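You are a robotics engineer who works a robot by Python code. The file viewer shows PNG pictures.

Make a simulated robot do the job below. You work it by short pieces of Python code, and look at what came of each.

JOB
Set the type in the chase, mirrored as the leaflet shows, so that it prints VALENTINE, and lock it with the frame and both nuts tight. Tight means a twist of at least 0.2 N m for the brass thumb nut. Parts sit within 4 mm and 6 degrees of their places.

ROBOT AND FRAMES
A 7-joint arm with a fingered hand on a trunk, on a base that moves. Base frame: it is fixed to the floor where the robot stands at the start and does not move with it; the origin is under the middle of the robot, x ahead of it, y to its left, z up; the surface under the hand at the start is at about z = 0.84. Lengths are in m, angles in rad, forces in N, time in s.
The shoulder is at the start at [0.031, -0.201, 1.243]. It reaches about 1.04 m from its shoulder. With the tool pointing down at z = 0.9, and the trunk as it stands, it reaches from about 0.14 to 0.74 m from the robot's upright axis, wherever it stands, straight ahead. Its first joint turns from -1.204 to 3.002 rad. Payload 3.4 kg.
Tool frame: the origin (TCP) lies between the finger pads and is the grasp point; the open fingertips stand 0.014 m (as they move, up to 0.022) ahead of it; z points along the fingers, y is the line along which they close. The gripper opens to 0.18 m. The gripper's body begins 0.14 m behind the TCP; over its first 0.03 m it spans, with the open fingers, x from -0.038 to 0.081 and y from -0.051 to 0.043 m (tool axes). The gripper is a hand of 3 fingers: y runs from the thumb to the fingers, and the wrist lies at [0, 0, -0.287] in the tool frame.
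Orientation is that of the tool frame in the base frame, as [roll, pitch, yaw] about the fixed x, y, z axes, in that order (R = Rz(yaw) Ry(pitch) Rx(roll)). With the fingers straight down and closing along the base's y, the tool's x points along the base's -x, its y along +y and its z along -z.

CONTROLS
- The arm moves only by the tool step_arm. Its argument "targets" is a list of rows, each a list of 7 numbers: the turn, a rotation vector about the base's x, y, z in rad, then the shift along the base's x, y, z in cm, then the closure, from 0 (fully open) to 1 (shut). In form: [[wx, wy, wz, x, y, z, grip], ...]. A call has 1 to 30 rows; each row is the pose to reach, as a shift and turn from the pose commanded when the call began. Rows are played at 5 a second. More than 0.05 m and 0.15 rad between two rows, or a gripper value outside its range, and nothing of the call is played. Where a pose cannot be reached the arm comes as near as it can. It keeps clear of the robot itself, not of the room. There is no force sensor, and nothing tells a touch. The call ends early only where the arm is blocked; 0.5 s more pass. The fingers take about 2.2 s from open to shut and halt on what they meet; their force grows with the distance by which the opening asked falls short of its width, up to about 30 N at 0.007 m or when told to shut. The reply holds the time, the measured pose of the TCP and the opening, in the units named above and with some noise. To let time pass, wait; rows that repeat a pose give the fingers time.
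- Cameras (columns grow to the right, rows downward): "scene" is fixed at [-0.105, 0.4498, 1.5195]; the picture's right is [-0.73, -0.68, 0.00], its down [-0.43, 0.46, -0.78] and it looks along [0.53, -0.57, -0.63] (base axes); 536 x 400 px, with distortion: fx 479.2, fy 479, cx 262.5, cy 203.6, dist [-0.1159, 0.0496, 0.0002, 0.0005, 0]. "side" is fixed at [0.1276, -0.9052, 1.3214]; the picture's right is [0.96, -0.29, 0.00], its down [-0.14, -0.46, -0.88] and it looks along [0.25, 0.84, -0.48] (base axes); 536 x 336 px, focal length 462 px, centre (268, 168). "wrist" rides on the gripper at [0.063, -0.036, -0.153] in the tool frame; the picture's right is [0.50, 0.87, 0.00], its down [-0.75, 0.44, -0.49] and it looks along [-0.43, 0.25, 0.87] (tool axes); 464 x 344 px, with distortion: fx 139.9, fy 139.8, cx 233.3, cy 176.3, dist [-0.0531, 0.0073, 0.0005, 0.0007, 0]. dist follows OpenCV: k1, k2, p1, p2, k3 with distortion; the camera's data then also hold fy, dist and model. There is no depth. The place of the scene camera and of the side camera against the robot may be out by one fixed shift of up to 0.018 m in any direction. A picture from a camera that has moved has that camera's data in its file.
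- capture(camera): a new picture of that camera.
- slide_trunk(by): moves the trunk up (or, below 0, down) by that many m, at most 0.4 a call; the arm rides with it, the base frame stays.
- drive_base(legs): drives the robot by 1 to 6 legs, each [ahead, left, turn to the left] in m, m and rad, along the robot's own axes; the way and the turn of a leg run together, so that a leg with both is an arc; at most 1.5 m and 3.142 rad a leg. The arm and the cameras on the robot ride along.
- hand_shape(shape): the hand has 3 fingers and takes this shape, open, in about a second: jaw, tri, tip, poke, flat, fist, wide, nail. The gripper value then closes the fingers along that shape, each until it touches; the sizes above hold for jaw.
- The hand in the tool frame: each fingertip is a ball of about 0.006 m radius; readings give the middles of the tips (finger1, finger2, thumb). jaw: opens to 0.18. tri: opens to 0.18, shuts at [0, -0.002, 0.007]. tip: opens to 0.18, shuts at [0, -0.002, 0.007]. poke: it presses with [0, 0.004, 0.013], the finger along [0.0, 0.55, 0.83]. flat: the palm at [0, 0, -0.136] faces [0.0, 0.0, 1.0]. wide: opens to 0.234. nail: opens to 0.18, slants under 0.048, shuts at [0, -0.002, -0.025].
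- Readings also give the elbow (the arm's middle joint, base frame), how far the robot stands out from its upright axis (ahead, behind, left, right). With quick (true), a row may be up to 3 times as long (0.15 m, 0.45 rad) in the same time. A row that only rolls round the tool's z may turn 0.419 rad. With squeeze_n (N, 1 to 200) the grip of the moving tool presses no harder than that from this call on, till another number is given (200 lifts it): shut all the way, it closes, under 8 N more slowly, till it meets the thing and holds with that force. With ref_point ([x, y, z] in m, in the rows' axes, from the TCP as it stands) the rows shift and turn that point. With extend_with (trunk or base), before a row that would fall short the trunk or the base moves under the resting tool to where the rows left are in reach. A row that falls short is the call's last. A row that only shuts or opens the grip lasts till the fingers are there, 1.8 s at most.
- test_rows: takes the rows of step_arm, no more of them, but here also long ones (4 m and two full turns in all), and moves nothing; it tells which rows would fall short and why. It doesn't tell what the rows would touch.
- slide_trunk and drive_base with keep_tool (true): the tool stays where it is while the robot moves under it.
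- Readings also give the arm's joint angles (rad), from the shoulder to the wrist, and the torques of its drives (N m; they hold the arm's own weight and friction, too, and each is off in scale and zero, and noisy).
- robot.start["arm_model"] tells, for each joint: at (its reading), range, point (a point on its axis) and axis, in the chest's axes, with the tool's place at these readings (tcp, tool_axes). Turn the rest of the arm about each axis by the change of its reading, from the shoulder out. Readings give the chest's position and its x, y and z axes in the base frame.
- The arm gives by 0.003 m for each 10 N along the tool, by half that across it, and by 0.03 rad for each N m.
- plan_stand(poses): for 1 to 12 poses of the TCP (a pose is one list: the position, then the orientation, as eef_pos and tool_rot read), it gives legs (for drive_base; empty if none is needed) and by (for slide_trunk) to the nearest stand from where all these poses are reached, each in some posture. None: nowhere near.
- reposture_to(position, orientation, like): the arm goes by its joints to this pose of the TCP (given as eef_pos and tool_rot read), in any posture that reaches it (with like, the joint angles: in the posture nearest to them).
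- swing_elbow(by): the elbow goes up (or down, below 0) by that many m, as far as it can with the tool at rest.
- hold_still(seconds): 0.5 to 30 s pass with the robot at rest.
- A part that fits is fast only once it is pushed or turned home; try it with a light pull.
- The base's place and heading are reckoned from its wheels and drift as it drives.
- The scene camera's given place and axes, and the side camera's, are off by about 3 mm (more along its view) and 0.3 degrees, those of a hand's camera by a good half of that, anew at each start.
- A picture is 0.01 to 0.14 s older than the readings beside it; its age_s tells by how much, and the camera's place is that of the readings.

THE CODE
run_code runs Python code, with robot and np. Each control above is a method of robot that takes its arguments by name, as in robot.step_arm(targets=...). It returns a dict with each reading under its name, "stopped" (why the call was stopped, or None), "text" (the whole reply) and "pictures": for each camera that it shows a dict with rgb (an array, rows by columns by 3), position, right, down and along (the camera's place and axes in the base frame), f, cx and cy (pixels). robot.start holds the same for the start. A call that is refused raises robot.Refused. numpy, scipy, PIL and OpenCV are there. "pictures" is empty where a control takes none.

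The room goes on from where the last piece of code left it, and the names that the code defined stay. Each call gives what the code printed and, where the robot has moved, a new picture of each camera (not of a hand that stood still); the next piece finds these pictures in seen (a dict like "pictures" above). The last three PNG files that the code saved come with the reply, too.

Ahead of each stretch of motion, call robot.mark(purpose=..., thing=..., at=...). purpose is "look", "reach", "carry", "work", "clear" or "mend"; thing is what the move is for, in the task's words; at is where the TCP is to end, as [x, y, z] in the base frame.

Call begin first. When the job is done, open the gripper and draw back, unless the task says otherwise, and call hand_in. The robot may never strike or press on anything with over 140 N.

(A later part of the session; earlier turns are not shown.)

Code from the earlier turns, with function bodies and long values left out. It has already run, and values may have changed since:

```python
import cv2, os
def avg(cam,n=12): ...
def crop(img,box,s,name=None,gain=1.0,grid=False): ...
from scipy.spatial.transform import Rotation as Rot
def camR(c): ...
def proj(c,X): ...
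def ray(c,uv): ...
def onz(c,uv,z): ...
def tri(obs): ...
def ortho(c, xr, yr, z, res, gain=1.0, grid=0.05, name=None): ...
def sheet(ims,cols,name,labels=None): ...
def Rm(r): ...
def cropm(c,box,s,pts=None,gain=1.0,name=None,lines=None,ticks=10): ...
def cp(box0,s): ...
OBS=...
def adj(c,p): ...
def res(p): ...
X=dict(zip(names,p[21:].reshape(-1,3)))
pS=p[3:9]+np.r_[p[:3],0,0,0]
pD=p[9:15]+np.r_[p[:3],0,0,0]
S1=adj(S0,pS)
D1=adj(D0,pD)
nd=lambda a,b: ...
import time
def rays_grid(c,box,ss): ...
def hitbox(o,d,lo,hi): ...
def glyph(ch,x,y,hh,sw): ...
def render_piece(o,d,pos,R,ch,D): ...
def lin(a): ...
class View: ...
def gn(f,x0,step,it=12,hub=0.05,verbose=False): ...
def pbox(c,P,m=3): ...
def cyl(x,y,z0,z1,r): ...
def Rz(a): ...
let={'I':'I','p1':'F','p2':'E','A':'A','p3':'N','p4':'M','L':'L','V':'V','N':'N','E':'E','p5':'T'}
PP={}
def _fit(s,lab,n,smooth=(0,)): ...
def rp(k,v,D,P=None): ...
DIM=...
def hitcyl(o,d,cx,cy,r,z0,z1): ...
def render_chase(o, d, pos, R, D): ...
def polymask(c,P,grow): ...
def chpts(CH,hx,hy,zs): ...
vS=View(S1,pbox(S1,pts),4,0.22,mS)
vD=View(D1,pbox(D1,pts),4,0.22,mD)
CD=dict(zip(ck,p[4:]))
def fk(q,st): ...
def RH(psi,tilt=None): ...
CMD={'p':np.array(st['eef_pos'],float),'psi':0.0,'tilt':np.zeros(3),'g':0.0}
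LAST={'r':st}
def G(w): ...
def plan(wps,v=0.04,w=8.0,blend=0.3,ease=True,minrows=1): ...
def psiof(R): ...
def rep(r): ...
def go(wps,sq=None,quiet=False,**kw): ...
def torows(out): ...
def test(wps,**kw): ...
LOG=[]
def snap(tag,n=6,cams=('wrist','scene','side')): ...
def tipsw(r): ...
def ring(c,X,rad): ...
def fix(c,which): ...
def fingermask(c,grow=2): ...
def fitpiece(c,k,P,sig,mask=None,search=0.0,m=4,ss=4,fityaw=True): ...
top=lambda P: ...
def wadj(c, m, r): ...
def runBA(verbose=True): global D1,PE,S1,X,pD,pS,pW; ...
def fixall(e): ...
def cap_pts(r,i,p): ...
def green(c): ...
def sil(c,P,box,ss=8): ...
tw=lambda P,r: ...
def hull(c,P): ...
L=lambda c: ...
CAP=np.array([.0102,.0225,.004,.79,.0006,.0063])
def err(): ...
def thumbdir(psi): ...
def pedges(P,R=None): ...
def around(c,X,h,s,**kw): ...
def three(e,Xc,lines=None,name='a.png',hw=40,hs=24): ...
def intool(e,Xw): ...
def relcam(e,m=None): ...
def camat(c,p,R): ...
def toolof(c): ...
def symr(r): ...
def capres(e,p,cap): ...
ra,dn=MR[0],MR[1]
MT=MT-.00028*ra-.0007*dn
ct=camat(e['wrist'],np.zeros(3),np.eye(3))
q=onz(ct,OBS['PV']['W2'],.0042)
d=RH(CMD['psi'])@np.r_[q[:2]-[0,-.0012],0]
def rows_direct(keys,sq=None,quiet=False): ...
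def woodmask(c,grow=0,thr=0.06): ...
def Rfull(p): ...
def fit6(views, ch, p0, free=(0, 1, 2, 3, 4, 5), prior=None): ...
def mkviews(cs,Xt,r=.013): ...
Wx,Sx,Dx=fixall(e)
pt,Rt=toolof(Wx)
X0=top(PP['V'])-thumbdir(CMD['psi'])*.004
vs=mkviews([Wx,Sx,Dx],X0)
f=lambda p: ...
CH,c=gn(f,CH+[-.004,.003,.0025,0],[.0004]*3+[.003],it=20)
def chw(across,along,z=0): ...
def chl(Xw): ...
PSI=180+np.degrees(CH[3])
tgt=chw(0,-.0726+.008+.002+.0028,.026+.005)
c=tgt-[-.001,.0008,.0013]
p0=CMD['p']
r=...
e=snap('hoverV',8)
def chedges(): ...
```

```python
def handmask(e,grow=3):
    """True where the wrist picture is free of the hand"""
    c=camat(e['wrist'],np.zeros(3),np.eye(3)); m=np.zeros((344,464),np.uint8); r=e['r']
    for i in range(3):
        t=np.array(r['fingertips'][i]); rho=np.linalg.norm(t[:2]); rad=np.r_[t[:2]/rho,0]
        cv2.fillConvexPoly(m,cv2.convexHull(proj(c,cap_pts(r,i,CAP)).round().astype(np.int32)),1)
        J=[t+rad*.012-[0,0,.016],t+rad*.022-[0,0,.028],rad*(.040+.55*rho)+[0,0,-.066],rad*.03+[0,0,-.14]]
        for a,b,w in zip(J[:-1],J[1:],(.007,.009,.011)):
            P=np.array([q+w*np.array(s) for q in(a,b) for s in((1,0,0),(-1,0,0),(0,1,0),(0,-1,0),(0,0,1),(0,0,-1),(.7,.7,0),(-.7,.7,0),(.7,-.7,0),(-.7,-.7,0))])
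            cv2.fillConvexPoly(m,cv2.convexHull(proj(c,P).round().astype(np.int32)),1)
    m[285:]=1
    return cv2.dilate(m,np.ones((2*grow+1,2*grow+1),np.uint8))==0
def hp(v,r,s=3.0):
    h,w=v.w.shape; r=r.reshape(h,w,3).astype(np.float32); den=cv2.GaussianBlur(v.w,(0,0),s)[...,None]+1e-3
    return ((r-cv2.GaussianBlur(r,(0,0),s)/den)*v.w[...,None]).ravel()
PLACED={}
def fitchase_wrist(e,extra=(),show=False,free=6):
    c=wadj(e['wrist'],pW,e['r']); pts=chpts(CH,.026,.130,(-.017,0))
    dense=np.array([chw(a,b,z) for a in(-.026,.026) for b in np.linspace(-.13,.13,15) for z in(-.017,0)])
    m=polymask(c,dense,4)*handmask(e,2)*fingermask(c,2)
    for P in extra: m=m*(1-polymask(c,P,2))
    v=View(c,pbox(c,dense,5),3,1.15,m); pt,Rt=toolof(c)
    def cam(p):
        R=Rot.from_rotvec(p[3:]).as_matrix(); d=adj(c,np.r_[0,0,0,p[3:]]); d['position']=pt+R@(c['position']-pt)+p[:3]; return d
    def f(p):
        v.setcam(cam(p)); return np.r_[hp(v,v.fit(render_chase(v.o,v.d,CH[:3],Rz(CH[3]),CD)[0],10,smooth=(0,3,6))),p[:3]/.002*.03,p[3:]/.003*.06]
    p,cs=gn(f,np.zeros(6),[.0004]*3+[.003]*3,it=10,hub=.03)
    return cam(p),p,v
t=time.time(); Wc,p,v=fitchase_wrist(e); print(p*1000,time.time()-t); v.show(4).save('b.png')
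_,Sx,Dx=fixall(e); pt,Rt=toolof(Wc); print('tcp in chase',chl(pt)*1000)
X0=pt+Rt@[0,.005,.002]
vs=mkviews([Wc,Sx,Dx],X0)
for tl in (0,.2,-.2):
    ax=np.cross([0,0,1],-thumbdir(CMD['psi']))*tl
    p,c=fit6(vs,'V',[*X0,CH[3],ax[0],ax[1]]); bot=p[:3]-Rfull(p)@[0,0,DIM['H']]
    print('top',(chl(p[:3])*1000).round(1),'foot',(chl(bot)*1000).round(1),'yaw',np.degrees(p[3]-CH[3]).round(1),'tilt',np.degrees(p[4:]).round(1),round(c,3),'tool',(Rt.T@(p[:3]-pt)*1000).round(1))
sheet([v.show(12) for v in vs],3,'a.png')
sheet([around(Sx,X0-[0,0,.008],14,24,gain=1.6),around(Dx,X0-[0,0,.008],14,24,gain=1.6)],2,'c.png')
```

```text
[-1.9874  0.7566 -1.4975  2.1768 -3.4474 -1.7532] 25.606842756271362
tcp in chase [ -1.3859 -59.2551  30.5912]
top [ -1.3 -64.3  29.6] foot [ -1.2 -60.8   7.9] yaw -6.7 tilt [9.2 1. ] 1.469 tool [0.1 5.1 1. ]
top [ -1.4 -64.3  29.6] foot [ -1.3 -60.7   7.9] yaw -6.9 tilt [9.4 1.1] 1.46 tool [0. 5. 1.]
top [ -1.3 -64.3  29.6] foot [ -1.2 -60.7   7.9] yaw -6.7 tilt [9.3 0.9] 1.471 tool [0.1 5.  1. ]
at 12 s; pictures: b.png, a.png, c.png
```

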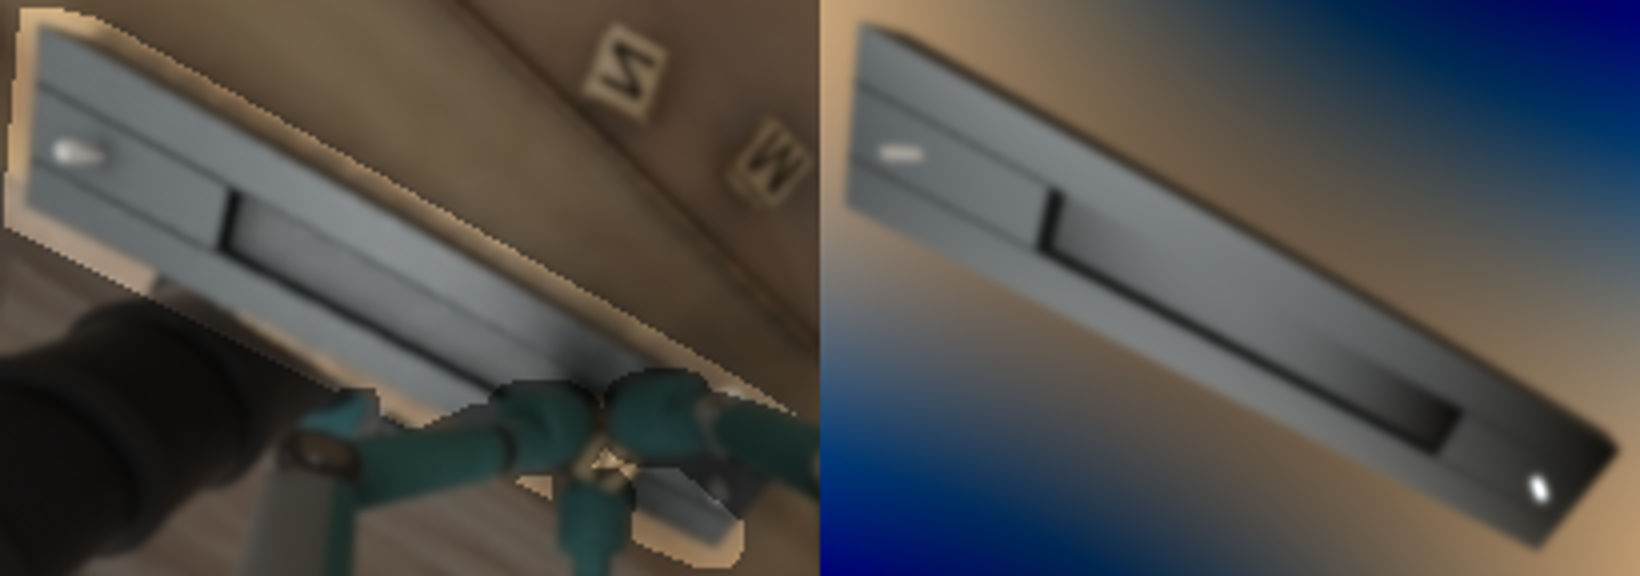

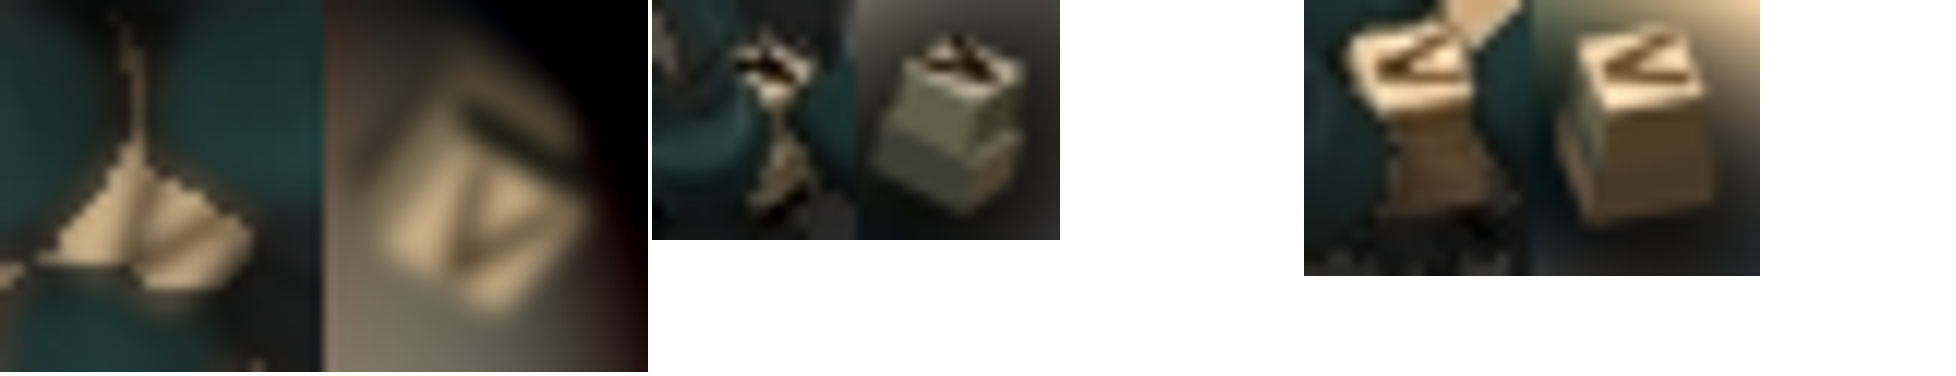

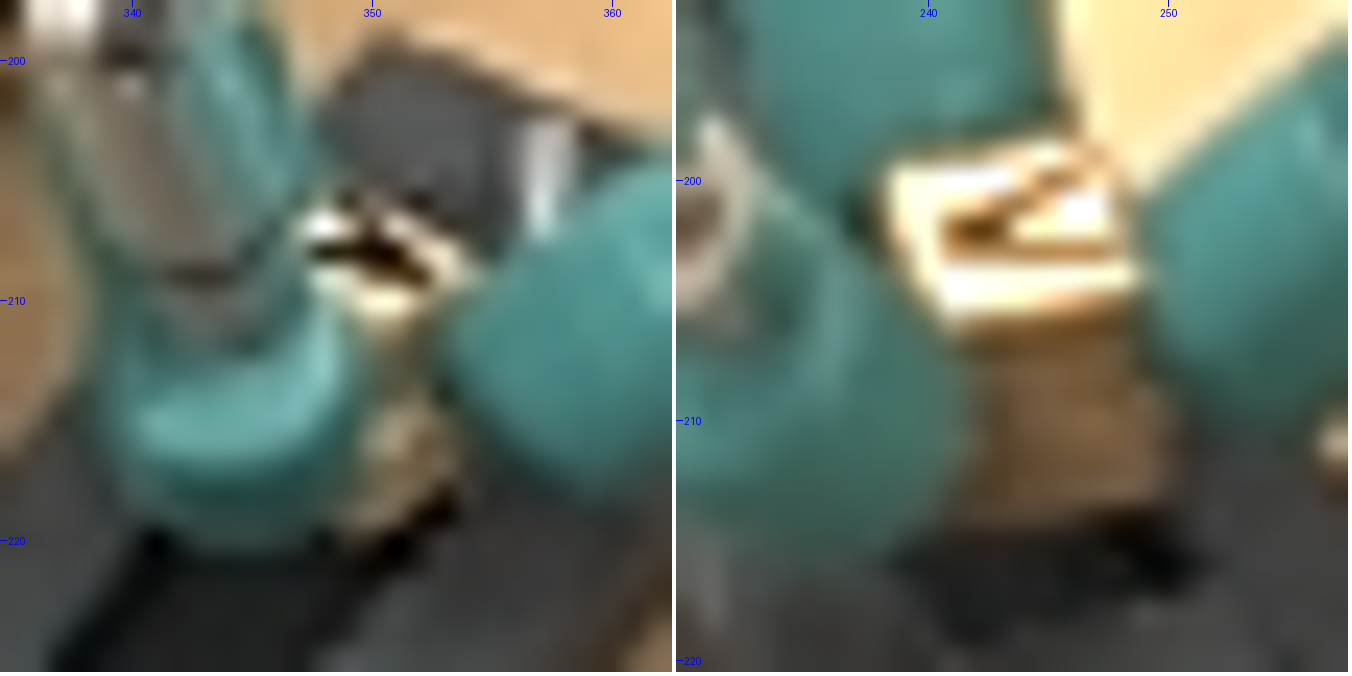

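```python
def decomp(R,near):
    z=R[:,2]; ax=np.cross([0,0,-1.],z); s=np.linalg.norm(ax); tilt=ax/s*np.arcsin(min(s,1)) if s>1e-9 else np.zeros(3)
    psi=psiof(Rot.from_rotvec(-tilt).as_matrix()@R); psi+=360*round((near-psi)/360); return psi,np.degrees(tilt)
def bring(pt,foot,Rp,foot_t,Rp_t):
    """commanded pose that takes a held thing from (foot,Rp) to (foot_t,Rp_t); pt = the real TCP now"""
    dR=Rp_t@Rp.T; pn=foot_t+dR@(pt-foot); psi,tilt=decomp(dR@RH(CMD['psi'],CMD['tilt']),CMD['psi'])
    return dict(p=CMD['p']+pn-pt,psi=psi,tilt=tilt)
k=bring(pt,bot,Rfull(p),chw(0,-.0628,.0025),Rz(CH[3])); print(k)
r=go([{**k,'w':3.5,'v':.004}])
print(r['fingertips'])
def measure(e,ch,extra=(),guess=(0,.004,.002),use=(0,1,2),show=True,yaw=None,prior=(.02,.02,.02,1,.25,.25)):
    Wc,pc,v=fitchase_wrist(e,extra); _,Sx,Dx=fixall(e); pt,Rt=toolof(Wc); X0=pt+Rt@guess
    vs=mkviews([[Wc,Sx,Dx][i] for i in use],X0)
    p,c=fit6(vs,ch,[*X0,CH[3] if yaw is None else yaw,0,0],prior=prior); bot=p[:3]-Rfull(p)@[0,0,DIM['H']]
    tl=Rz(CH[3]).T@np.r_[np.degrees(p[4:]),0]
    print('camfix',(pc*1000).round(1),'tcp',(chl(pt)*1000).round(1),'read',(chl(e['r']['eef_pos'])*1000).round(1))
    print('top',(chl(p[:3])*1000).round(1),'foot',(chl(bot)*1000).round(1),'yaw',np.degrees(p[3]-CH[3]).round(1),'tilt',tl[:2].round(1),round(c,3),'tool',(Rt.T@(p[:3]-pt)*1000).round(1))
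    if show:
        L=pedges(np.r_[bot,0],Rfull(p))[::2]+chedges()
        sheet([x.show(9) for x in vs]+[around(Wc,X0-[0,0,.008],22,12,gain=1.4,lines=L),around(Sx,X0-[0,0,.008],14,18,gain=1.6,lines=L),around(Dx,X0-[0,0,.008],14,18,gain=1.6,lines=L)],3,'a.png')
    return dict(pt=pt,Rt=Rt,p=p,foot=bot,R=Rfull(p),Wc=Wc,v=v,vs=vs)
e=snap('hoverV2',8); t=time.time(); M=measure(e,'V',guess=(0,.005,.001)); print(time.time()-t)
```

```text
{'p': array([ 0.2824, -0.2273,  0.88  ]), 'psi': np.float64(195.00912576576076), 'tilt': array([-9.0938, -1.9556, -0.    ])}
t 13.4 stopped None pos [0.2812, -0.2278, 0.8809] err mm [-1.2 -0.5  0.9] rot err deg [0.01 0.29 0.15] w 0.0134 q [1.464, 1.098, -1.677, 2.447, -1.857, 1.625, -0.469]
[[0.0101, 0.007, 0.0069], [-0.014, 0.007, 0.0075], [0.0, -0.0075, 0.0061]]
camfix [-0.2  0.5  1.  -1.4 -9.3 -1.6] tcp [  0.1 -57.4  24.2] read [  0.4 -59.5  24.7]
top [  0.6 -63.2  23.8] foot [  0.9 -62.3   1.8] yaw 1.4 tilt [ 2.3 -0.6] 1.292 tool [-0.2  5.7  1.3]
40.160484790802
at 13 s; pictures: scene, wrist, side, a.png
```

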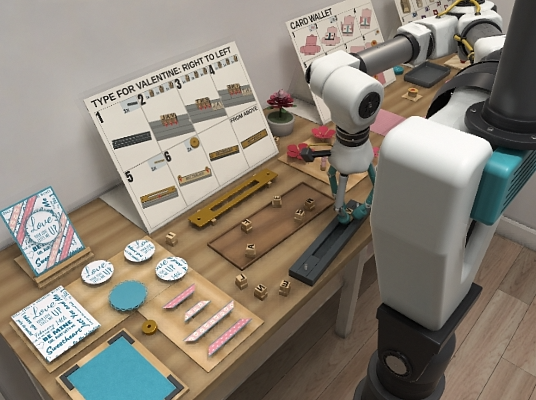

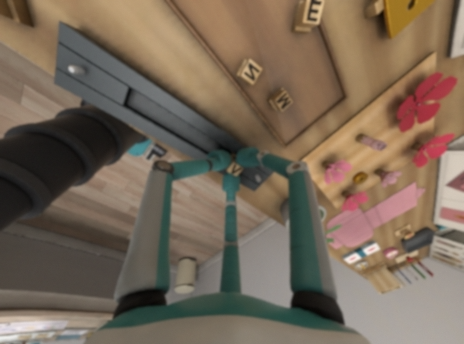

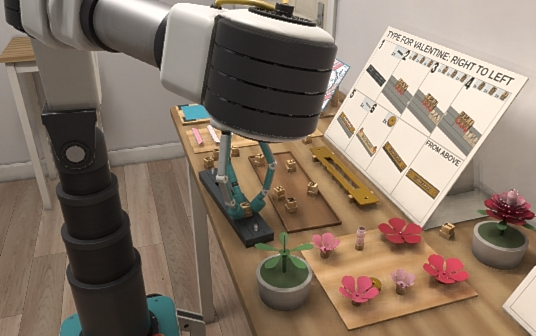

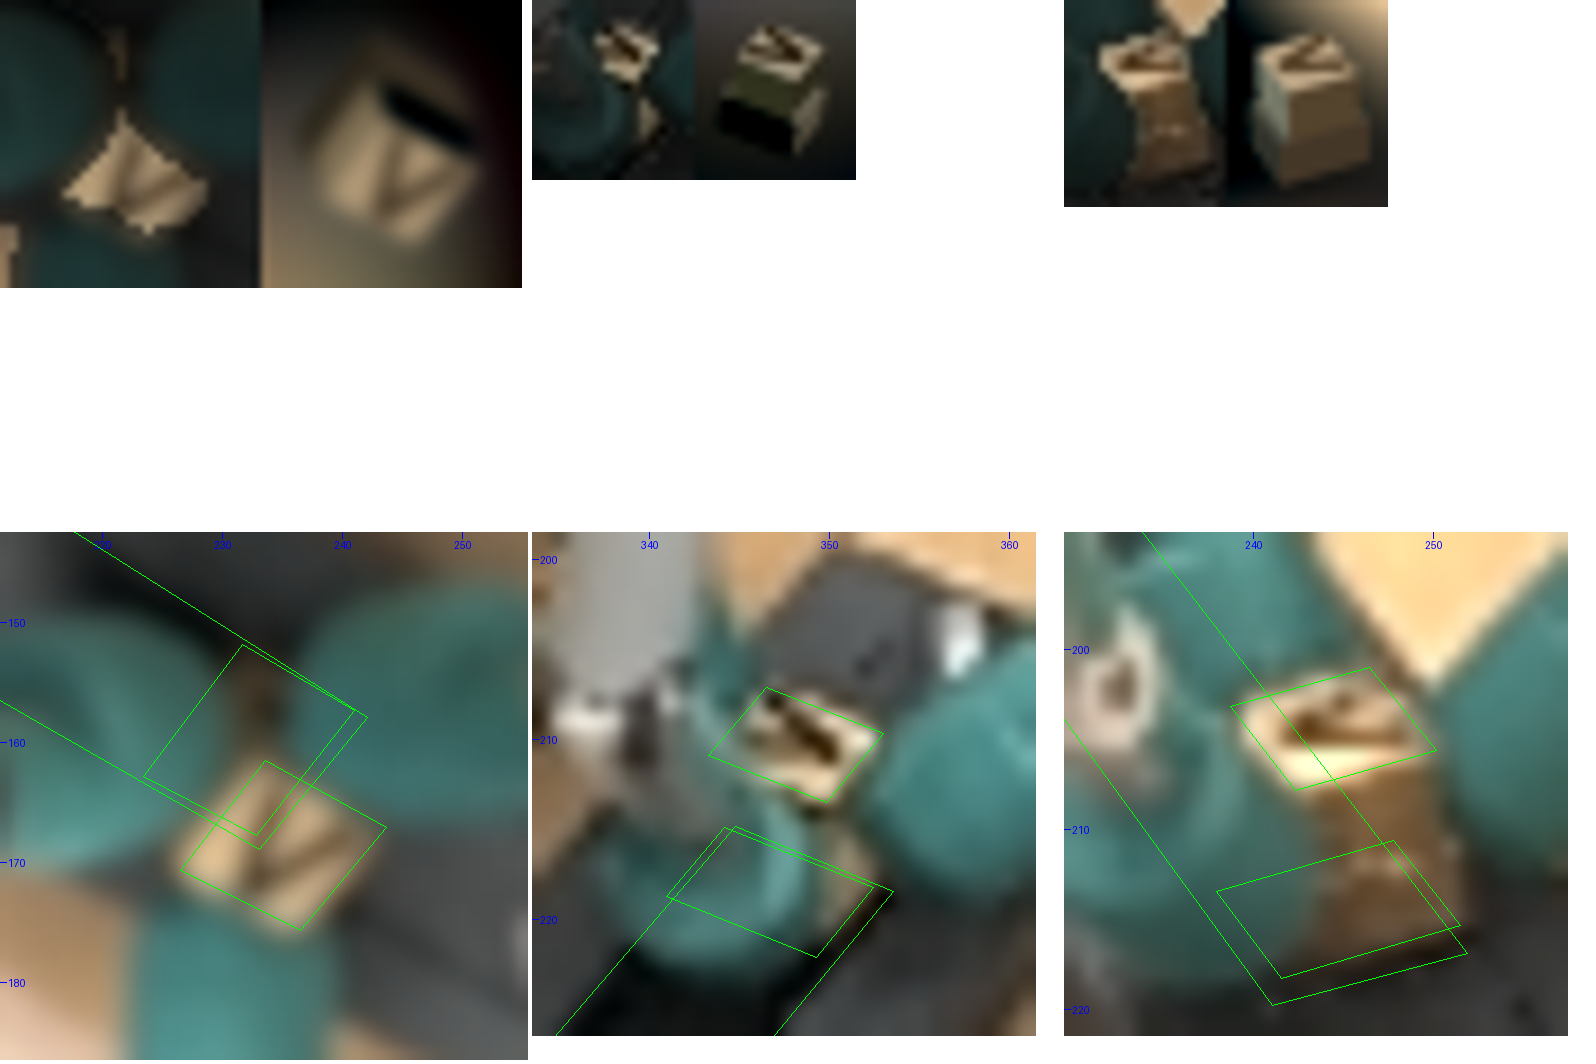

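```python
Cx=Rz(CH[3])
d=Cx@[-.0008,-.0006,0]
r=rows_direct([dict(p=CMD['p']+d+[0,0,-.0005],psi=CMD['psi']-1),dict(p=CMD['p']+d+[0,0,-.002]),dict(p=CMD['p']+d+[0,0,-.004]),dict(p=CMD['p']+d+[0,0,-.0055])])
print(r['fingertips'],r['joint torques'],LOG[-1]['r']['joint torques'])
e=snap('inV',8); M=measure(e,'V',guess=(0,.005,.001))
```

```text
t 14.7 stopped None pos [0.2797, -0.2269, 0.8762] err mm [-2.   1.1  1.7] rot err deg [ 0.11 -0.28  0.11] w 0.0141 q [1.452, 1.096, -1.682, 2.454, -1.881, 1.62, -0.442]
[[0.0101, 0.007, 0.0069], [-0.0129, 0.0066, 0.0065], [-0.0001, -0.0075, 0.0053]] [11.74, 2.54, 5.51, 2.36, 0.66, 0.09, -0.06] [12.81, 1.81, 6.13, 2.23, 0.61, 0.08, -0.04]
camfix [ -1.3   0.9  -0.5  -1.2 -12.5  -1.2] tcp [ -1.1 -57.   19.5] read [ -1.  -58.4  20. ]
top [ -0.5 -63.2  19.4] foot [ -0.1 -61.8  -2.6] yaw -0.4 tilt [ 3.7 -0.9] 1.13 tool [-0.   6.1  1.2]
at 15 s; pictures: scene, wrist, side, a.png
```

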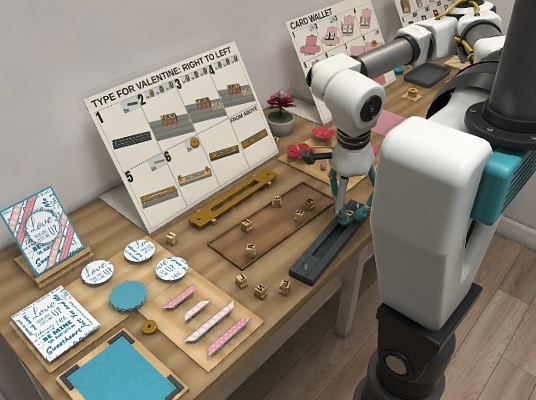

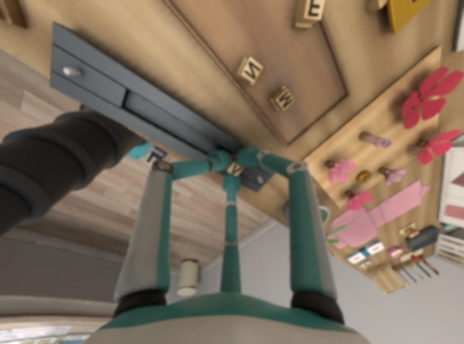

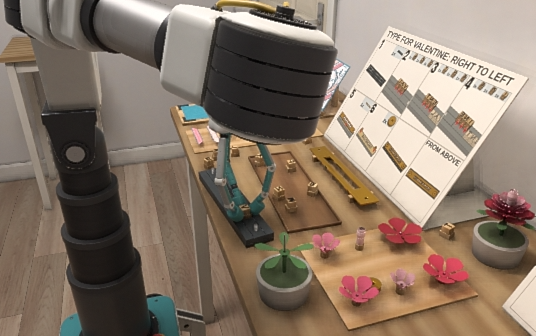

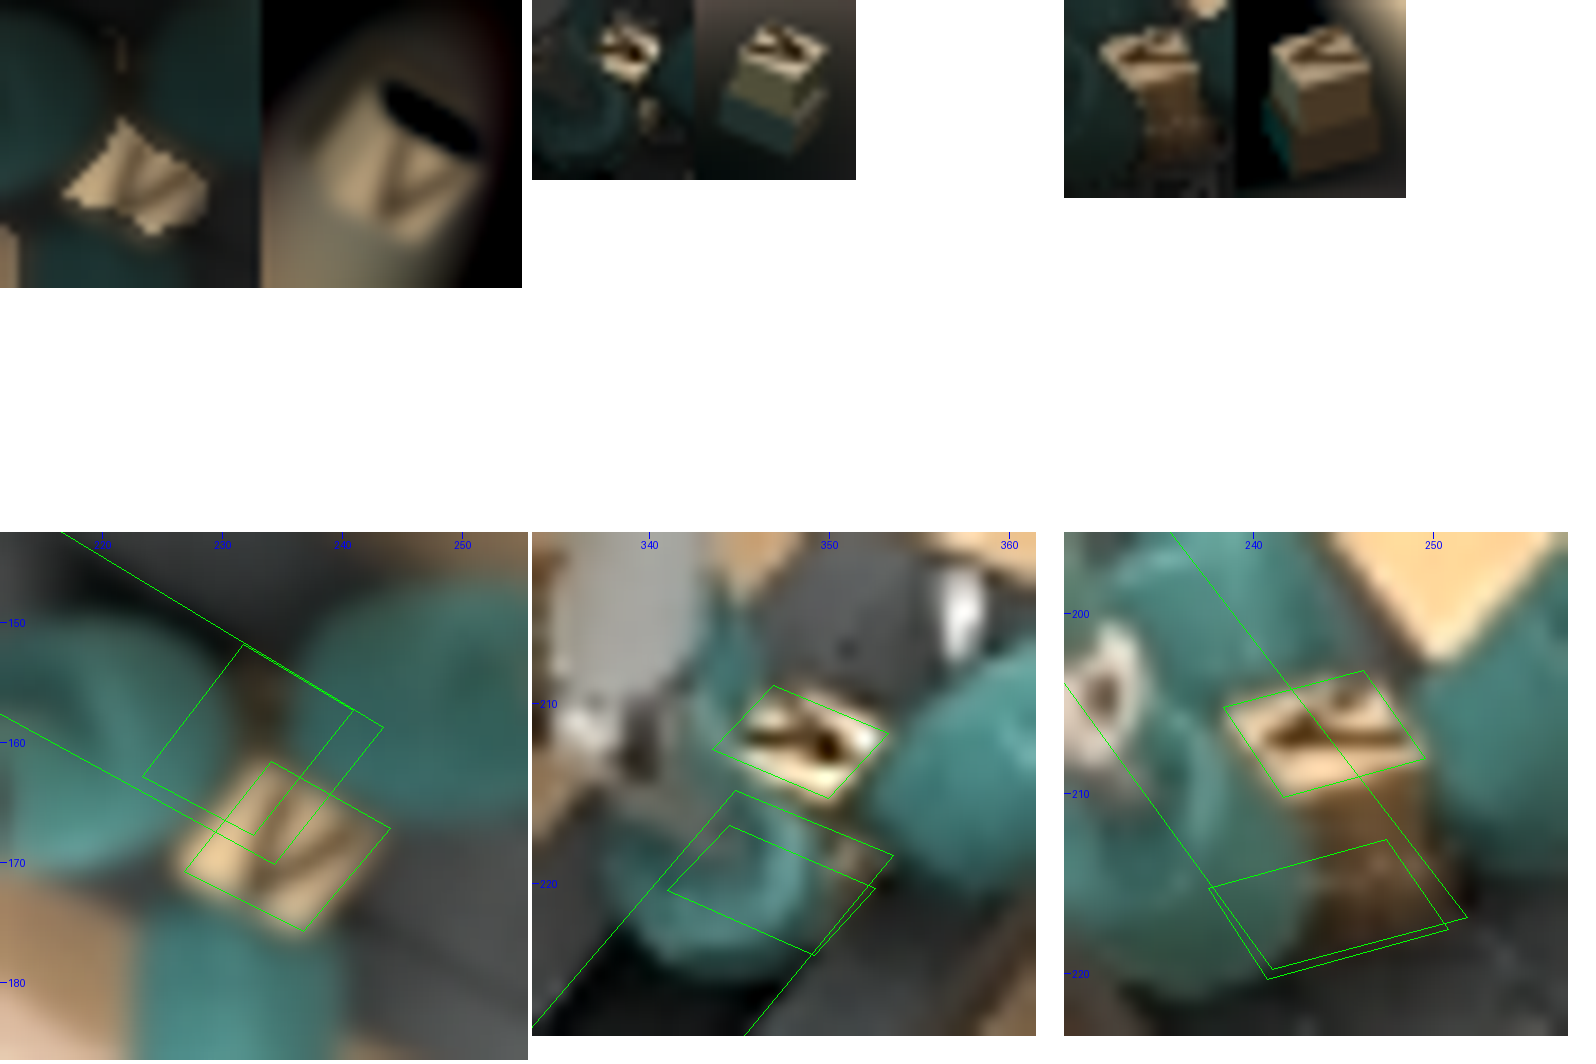

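```python
p0=CMD['p']
r=rows_direct([dict(p=p0+Cx@[0,-.0014,-.0003]),dict(p=p0+Cx@[0,-.0027,-.0005]),dict(),dict(g=.86)])
print(r['fingertips'])
e=snap('relV',8); M=measure(e,'V',guess=(0,.005,.007))
```

```text
t 16.3 stopped None pos [0.2785, -0.2294, 0.8751] err mm [-3.5  1.3  1.1] rot err deg [ 0.08 -0.17  0.11] w 0.0247 q [1.45, 1.11, -1.684, 2.456, -1.885, 1.616, -0.452]
[[0.0162, 0.0087, 0.0069], [-0.0167, 0.0102, 0.0074], [-0.0012, -0.0174, 0.0082]]
camfix [ -1.    0.9   0.5  -5.  -10.9  -2.3] tcp [ -2.8 -59.8  18.9] read [ -2.5 -60.7  18.9]
top [ -0.2 -64.5  12.4] foot [ -0.5 -64.4  -9.7] yaw -1.5 tilt [0.4 0.7] 1.223 tool [2.  3.8 7.2]
at 16 s; pictures: scene, wrist, side, a.png
```

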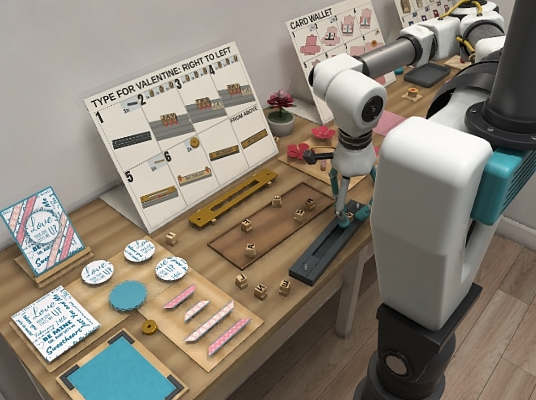

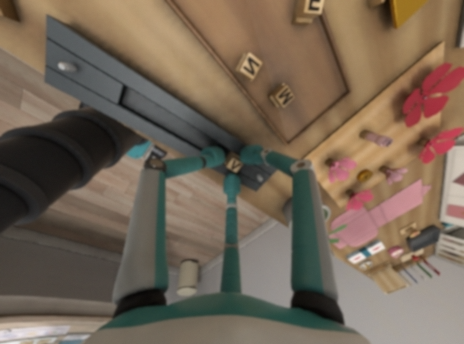

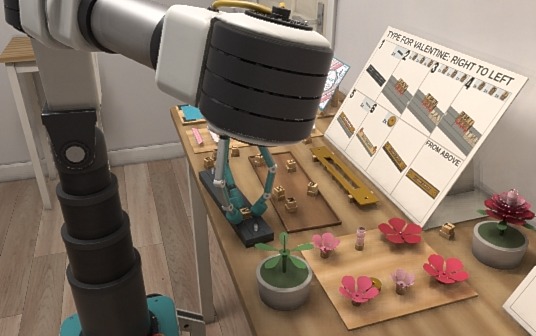

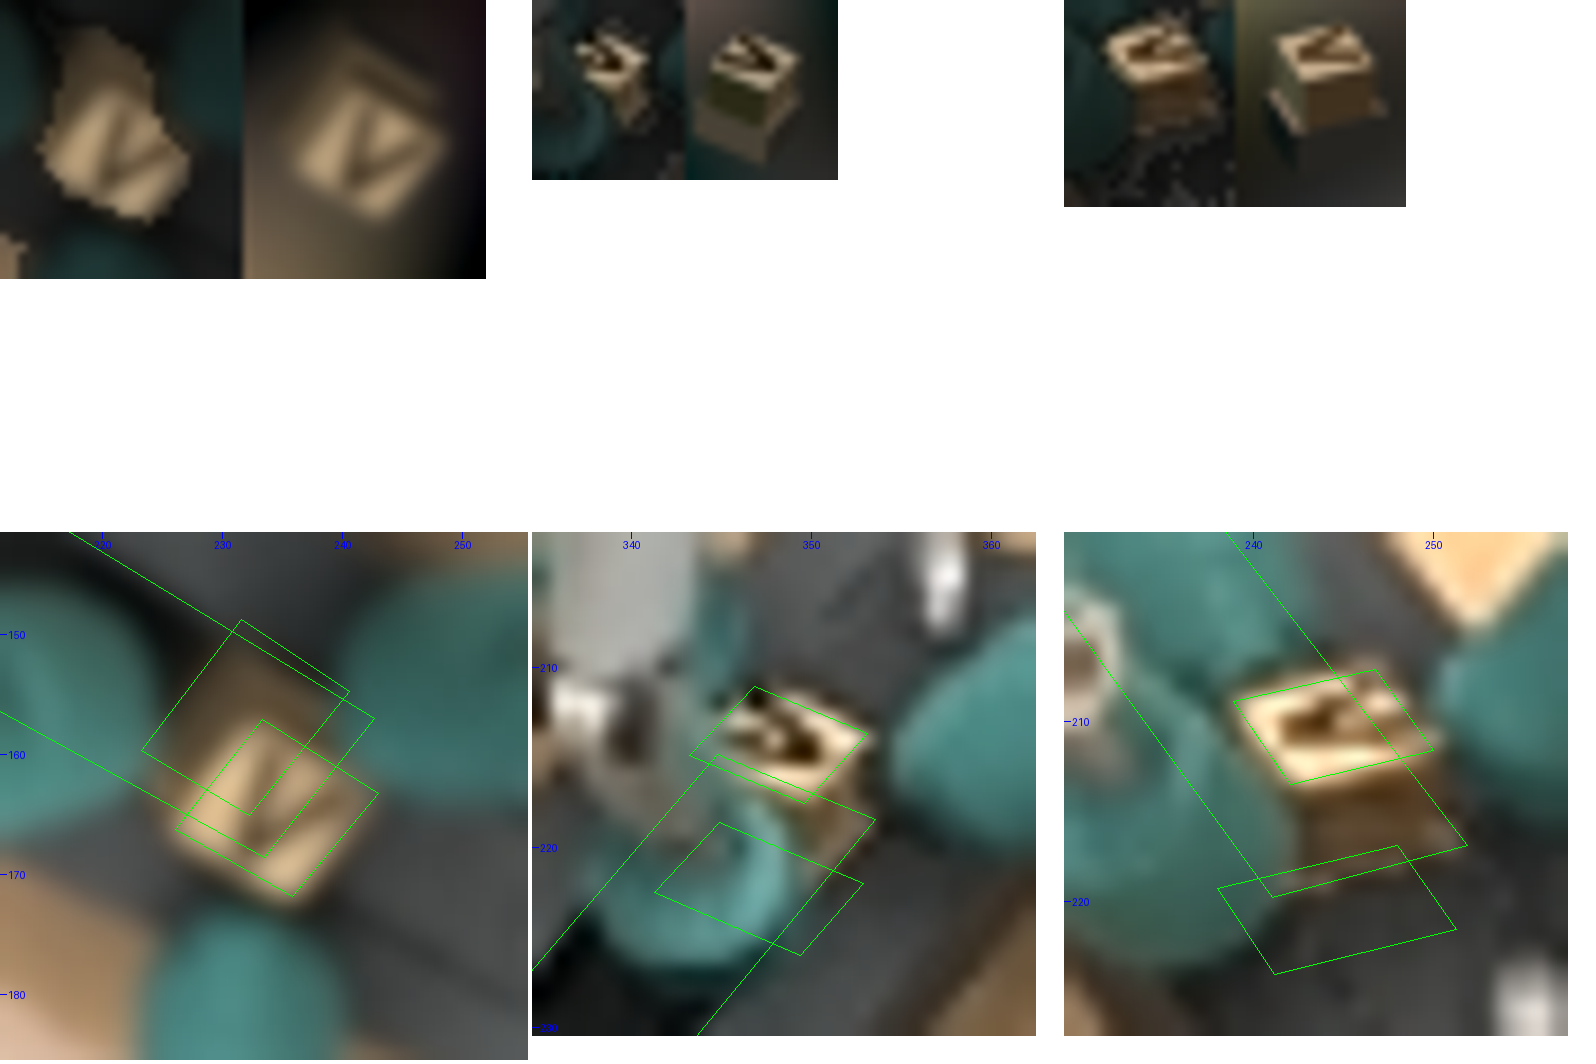

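```python
PLACED['V']=np.r_[chw(-.0002,-.0645,-.0096),CH[3]]
for k in PP:
    if 'P'+k in X: PP[k][:3]=X['P'+k]-[0,0,DIM['H']]
    else: PP[k][:3]=onz(S1,OBS['P'+k]['S'],.8603)-[0,0,DIM['H']]
FF=np.array([-.0013,.0005,.0013]); YOFF=.0052; GD=.0035
def grasp_pose(k,psi=None):
    psi=(np.degrees(PP[k][3])+180)%360 if psi is None else psi
    return top(PP[k])+thumbdir(psi)*YOFF+[0,0,.007-GD],psi
def reach(k,name,psi=None,g=.835,zc=.915):
    tgt,psi=grasp_pose(k,psi); c=tgt-FF; p0=CMD['p']; u=c-p0; u[2]=0; L=np.linalg.norm(u); u/=L
    robot.mark(purpose='clear',thing='type just set',at=(p0+[0,0,.03]).tolist())
    robot.mark(purpose='reach',thing=name,at=tgt.tolist())
    return go([dict(p=p0+[0,0,.022],v=.012),dict(p=np.r_[(p0+u*min(.025,L/3))[:2],zc],tilt=np.zeros(3),g=g,v=.03),dict(p=np.r_[(c-u*min(.02,L/3))[:2],zc],psi=psi,v=.04),dict(p=c+[0,0,.024],v=.02),dict(p=c,v=.008)])
def locate(k,tag):
    e=snap(tag,8); Wx,Sx,Dx=fixall(e); pt,Rt=toolof(Wx)
    Q,v,c=fitpiece(Wx,k,PP[k],1.15,fingermask(Wx,1),search=.003); q=Rt.T@(top(Q)-pt)
    dy=(np.degrees(Q[3])-psiof(Rt)+45)%90-45; dy0=(np.degrees(PP[k][3])-psiof(Rt)+45)%90-45
    print('in tool',(q*1000).round(1),'yaw off',dy.round(1),'(earlier estimate',dy0.round(1),') vs map',((Q-PP[k])[:2]*1000).round(1),'read z',round((e['r']['eef_pos'][2]-top(Q)[2])*1000,1),round(c,2))
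    L=pedges(Q)[:1]; Xc=top(Q)
    sheet([v.show(7),around(Wx,Xc,26,8,lines=L,gain=1.3),around(Sx,Xc,18,11,gain=1.4),around(Dx,Xc,18,11,gain=1.3)],4,'a.png')
    return dict(q=q,dy=dy,dy0=dy0,e=e,Q=Q,pt=pt,Rt=Rt)
PP['A'][3]=np.radians(38.5)
r=reach('A','type A'); Lc=locate('A','atA')
```

```text
t 19.6 stopped None pos [0.3634, -0.0207, 0.8681] err mm [-2.8  1.5  1.6] rot err deg [-0.02 -0.01  0.06] w 0.0286 q [1.456, 0.545, -1.642, 2.039, -1.756, 1.501, -0.737]
in tool [0.4 6.9 3.6] yaw off -0.6 (earlier estimate -0.0 ) vs map [ 1.  -0.6] read z 3.8 2.47
at 20 s; pictures: scene, wrist, side, a.png
```

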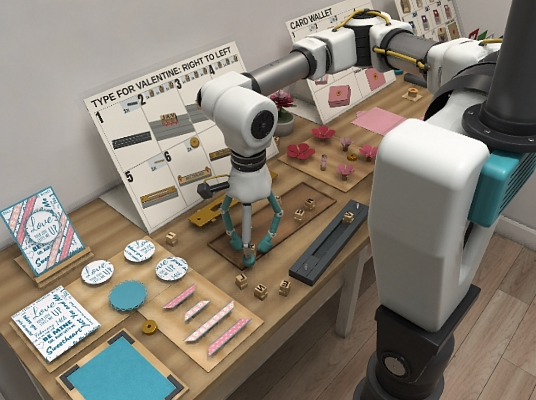

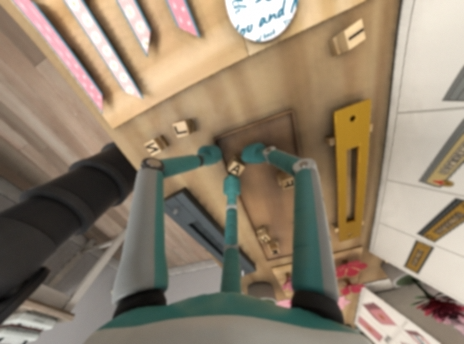

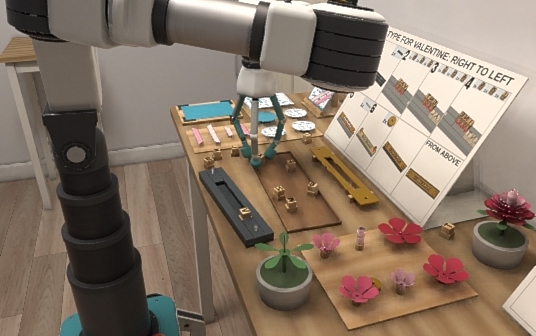

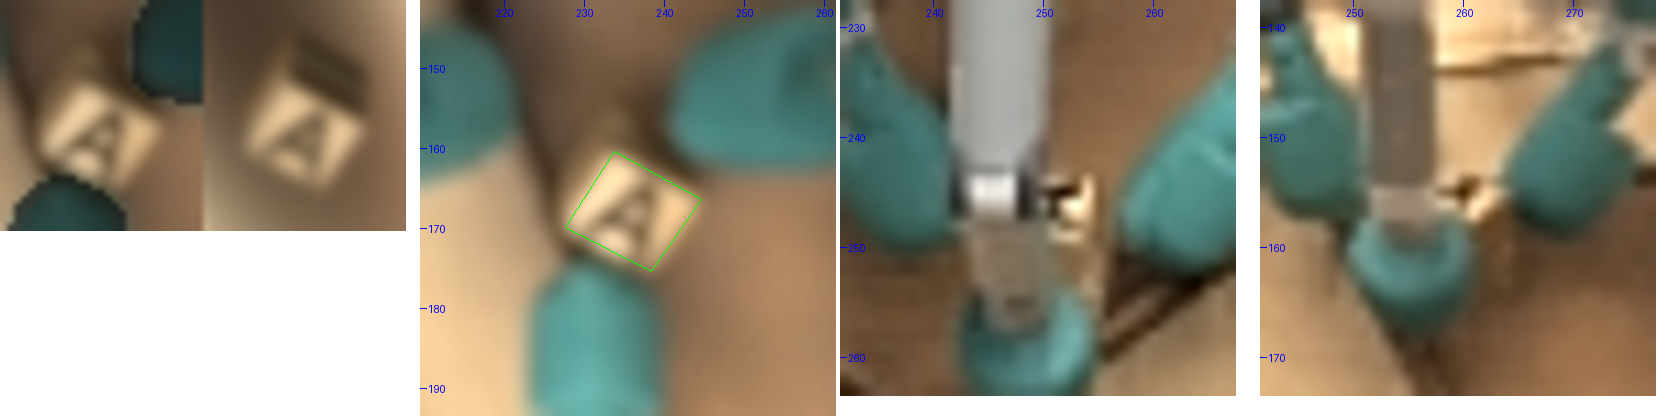

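```python
def close(Lc,sq=8,dyaw=None,thr=.0006):
    q=Lc['q']; d=RH(CMD['psi'],CMD['tilt'])@np.array([q[0],q[1]-YOFF,q[2]-GD]); dyaw=(Lc['dy']+Lc['dy0'])/2 if dyaw is None else dyaw
    keys=[dict(p=CMD['p']+d,psi=CMD['psi']+dyaw)] if np.linalg.norm(d)>thr or abs(dyaw)>1 else []
    r=rows_direct(keys+[dict(g=1.0)],sq=sq); print(r['fingertips']); return r
def refit_chase(e,update=True):
    global CH,Cx
    _,Sx,Dx=fixall(e); pts=chpts(CH,.0256,.129,(-.015,0))+chpts(CH,.003,.111,(.015,)); vs=[]
    for c,w in((Sx,'S'),(Dx,'D')):
        m=polymask(c,pts,2)
        if w=='S': m[:,366:]=0
        else: m[241:,252:]=0; m[:167]=0
        for P in PLACED.values(): m=m*(1-polymask(c,cyl(P[0],P[1],P[2]+.008,P[2]+.024,.013),1))
        vs.append(View(c,pbox(c,pts),4,.22,m*fingermask(c,1)))
    f=lambda p:np.concatenate([v.fit(render_chase(v.o,v.d,np.r_[p[:2],CH[2]],Rz(p[2]),CD)[0],10,smooth=(0,3,6)) for v in vs])
    p,c=gn(f,CH[[0,1,3]],[.0004,.0004,.003],it=10); print('chase moved',(chl(np.r_[p[:2],CH[2]])*1000).round(2),np.degrees(p[2]-CH[3]).round(2))
    if update: CH[[0,1,3]]=p; Cx=Rz(CH[3])
refit_chase(Lc['e'],update=False)
r=close(Lc)
def inhand(k,tag,guess=(0,.0052,.0035)):
    e=snap(tag,8); Wx,Sx,Dx=fixall(e); pt,Rt=toolof(Wx); X0=pt+Rt@guess
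    vs=mkviews([Wx],X0); p,c=fit6(vs,let[k],[*X0,np.radians(psiof(Rt)-180),0,0],free=(0,1,3))
    print('in tool',(Rt.T@(p[:3]-pt)*1000).round(1),'yaw',((np.degrees(p[3])-psiof(Rt)+45)%90-45).round(1))
    sheet([vs[0].show(7),around(Wx,X0,26,8,gain=1.3),around(Sx,X0,18,11,gain=1.4),around(Dx,X0,18,11,gain=1.3)],4,'a.png')
    return Rt.T@(p[:3]-pt),(np.degrees(p[3])-psiof(Rt)+45)%90-45
ih=inhand('A','gripA')
```

```text
chase moved [0. 0. 0.] 0.0
t 21.5 stopped None pos [0.3651, -0.0223, 0.8693] err mm [-2.5  1.   2.8] rot err deg [-0.02 -0.01  0.35] w 0.0082 q [1.457, 0.548, -1.641, 2.037, -1.754, 1.501, -0.742]
[[0.0133, 0.0061, 0.0071], [-0.0121, 0.004, 0.0081], [0.0006, -0.0044, 0.0056]]
in tool [0.7 3.2 3.5] yaw -5.6
at 21 s; pictures: scene, wrist, side, a.png
```

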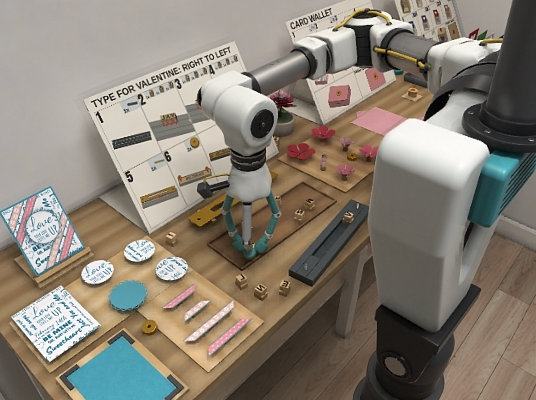

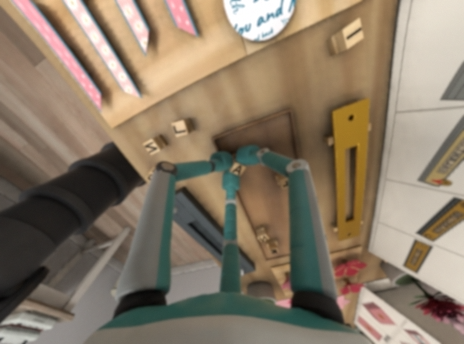

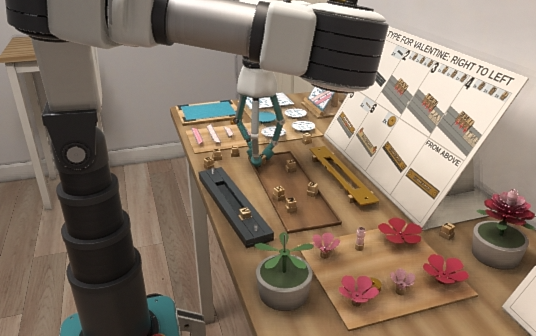

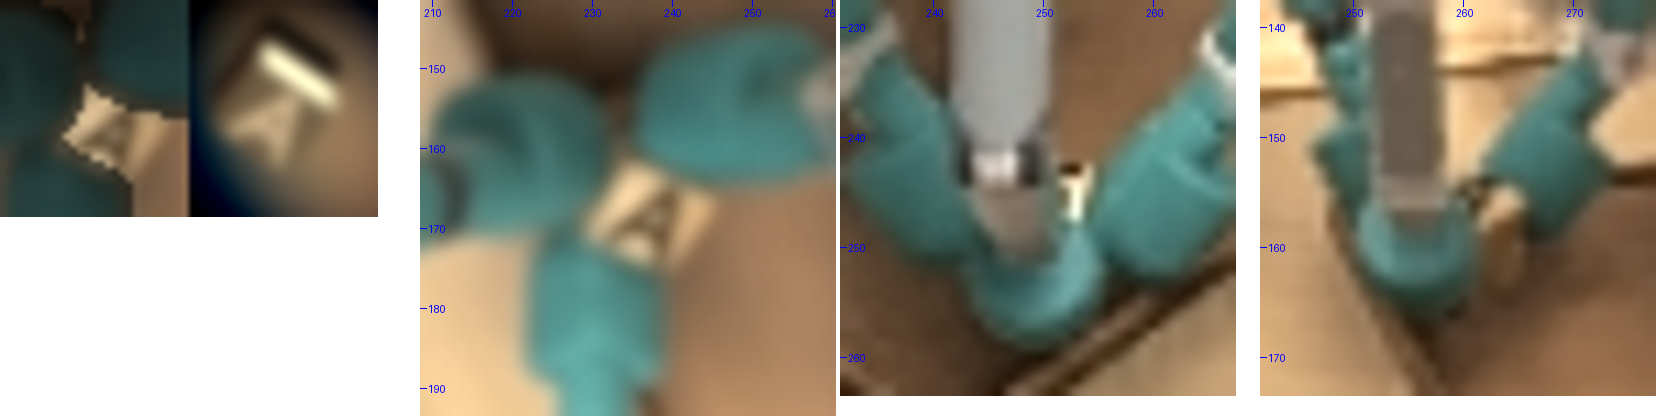

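```python
e=LOG[-1]; Wx,Sx,Dx=fixall(e); pt,Rt=toolof(Wx)
def multi(vs,ch,X0,yaw,psi,prior=None,tls=(0,.25,-.25)):
    best=None
    for tl in tls:
        for dy in (0,.002):
            ax=np.cross([0,0,1],-thumbdir(psi))*tl
            p,c=fit6(vs,ch,[*(X0-thumbdir(psi)*dy),yaw,ax[0],ax[1]],prior=prior)
            if best is None or c<best[1]: best=(p,c)
    return fit6(vs,ch,best[0],prior=prior)
X0=pt+Rt@[0,.007,.003]; vs=mkviews([Wx,Sx,Dx],X0)
p,c=multi(vs,'A',X0,PP['A'][3],CMD['psi'])
print(c,(p[:3]-top(PP['A']))*1000,(Rt.T@(p[:3]-pt)*1000).round(1),np.degrees(p[3]),Rt.T@np.r_[np.degrees(p[4:]),0])
L=pedges(np.r_[p[:3]-Rfull(p)@[0,0,DIM['H']],0],Rfull(p))
e0=LOG[-2]; W_,S_,D_=fixall(e0)
sheet([around(Wx,X0,18,14,gain=1.3,lines=L[:1]),around(Sx,X0,14,18,gain=1.5),around(Dx,X0,14,18,gain=1.4),around(W_,X0,18,14,gain=1.3),around(S_,X0,14,18,gain=1.5),around(D_,X0,14,18,gain=1.4)],3,'a.png')
sheet([v.show(10) for v in vs],3,'b.png')
```

```text
2.3177702885452094 [ 3.7663 -2.1913  1.6302] [1.9 8.3 0.9] 37.1527412707812 [17.3264  2.8987 -0.0389]
at 21 s; pictures: a.png, b.png
```

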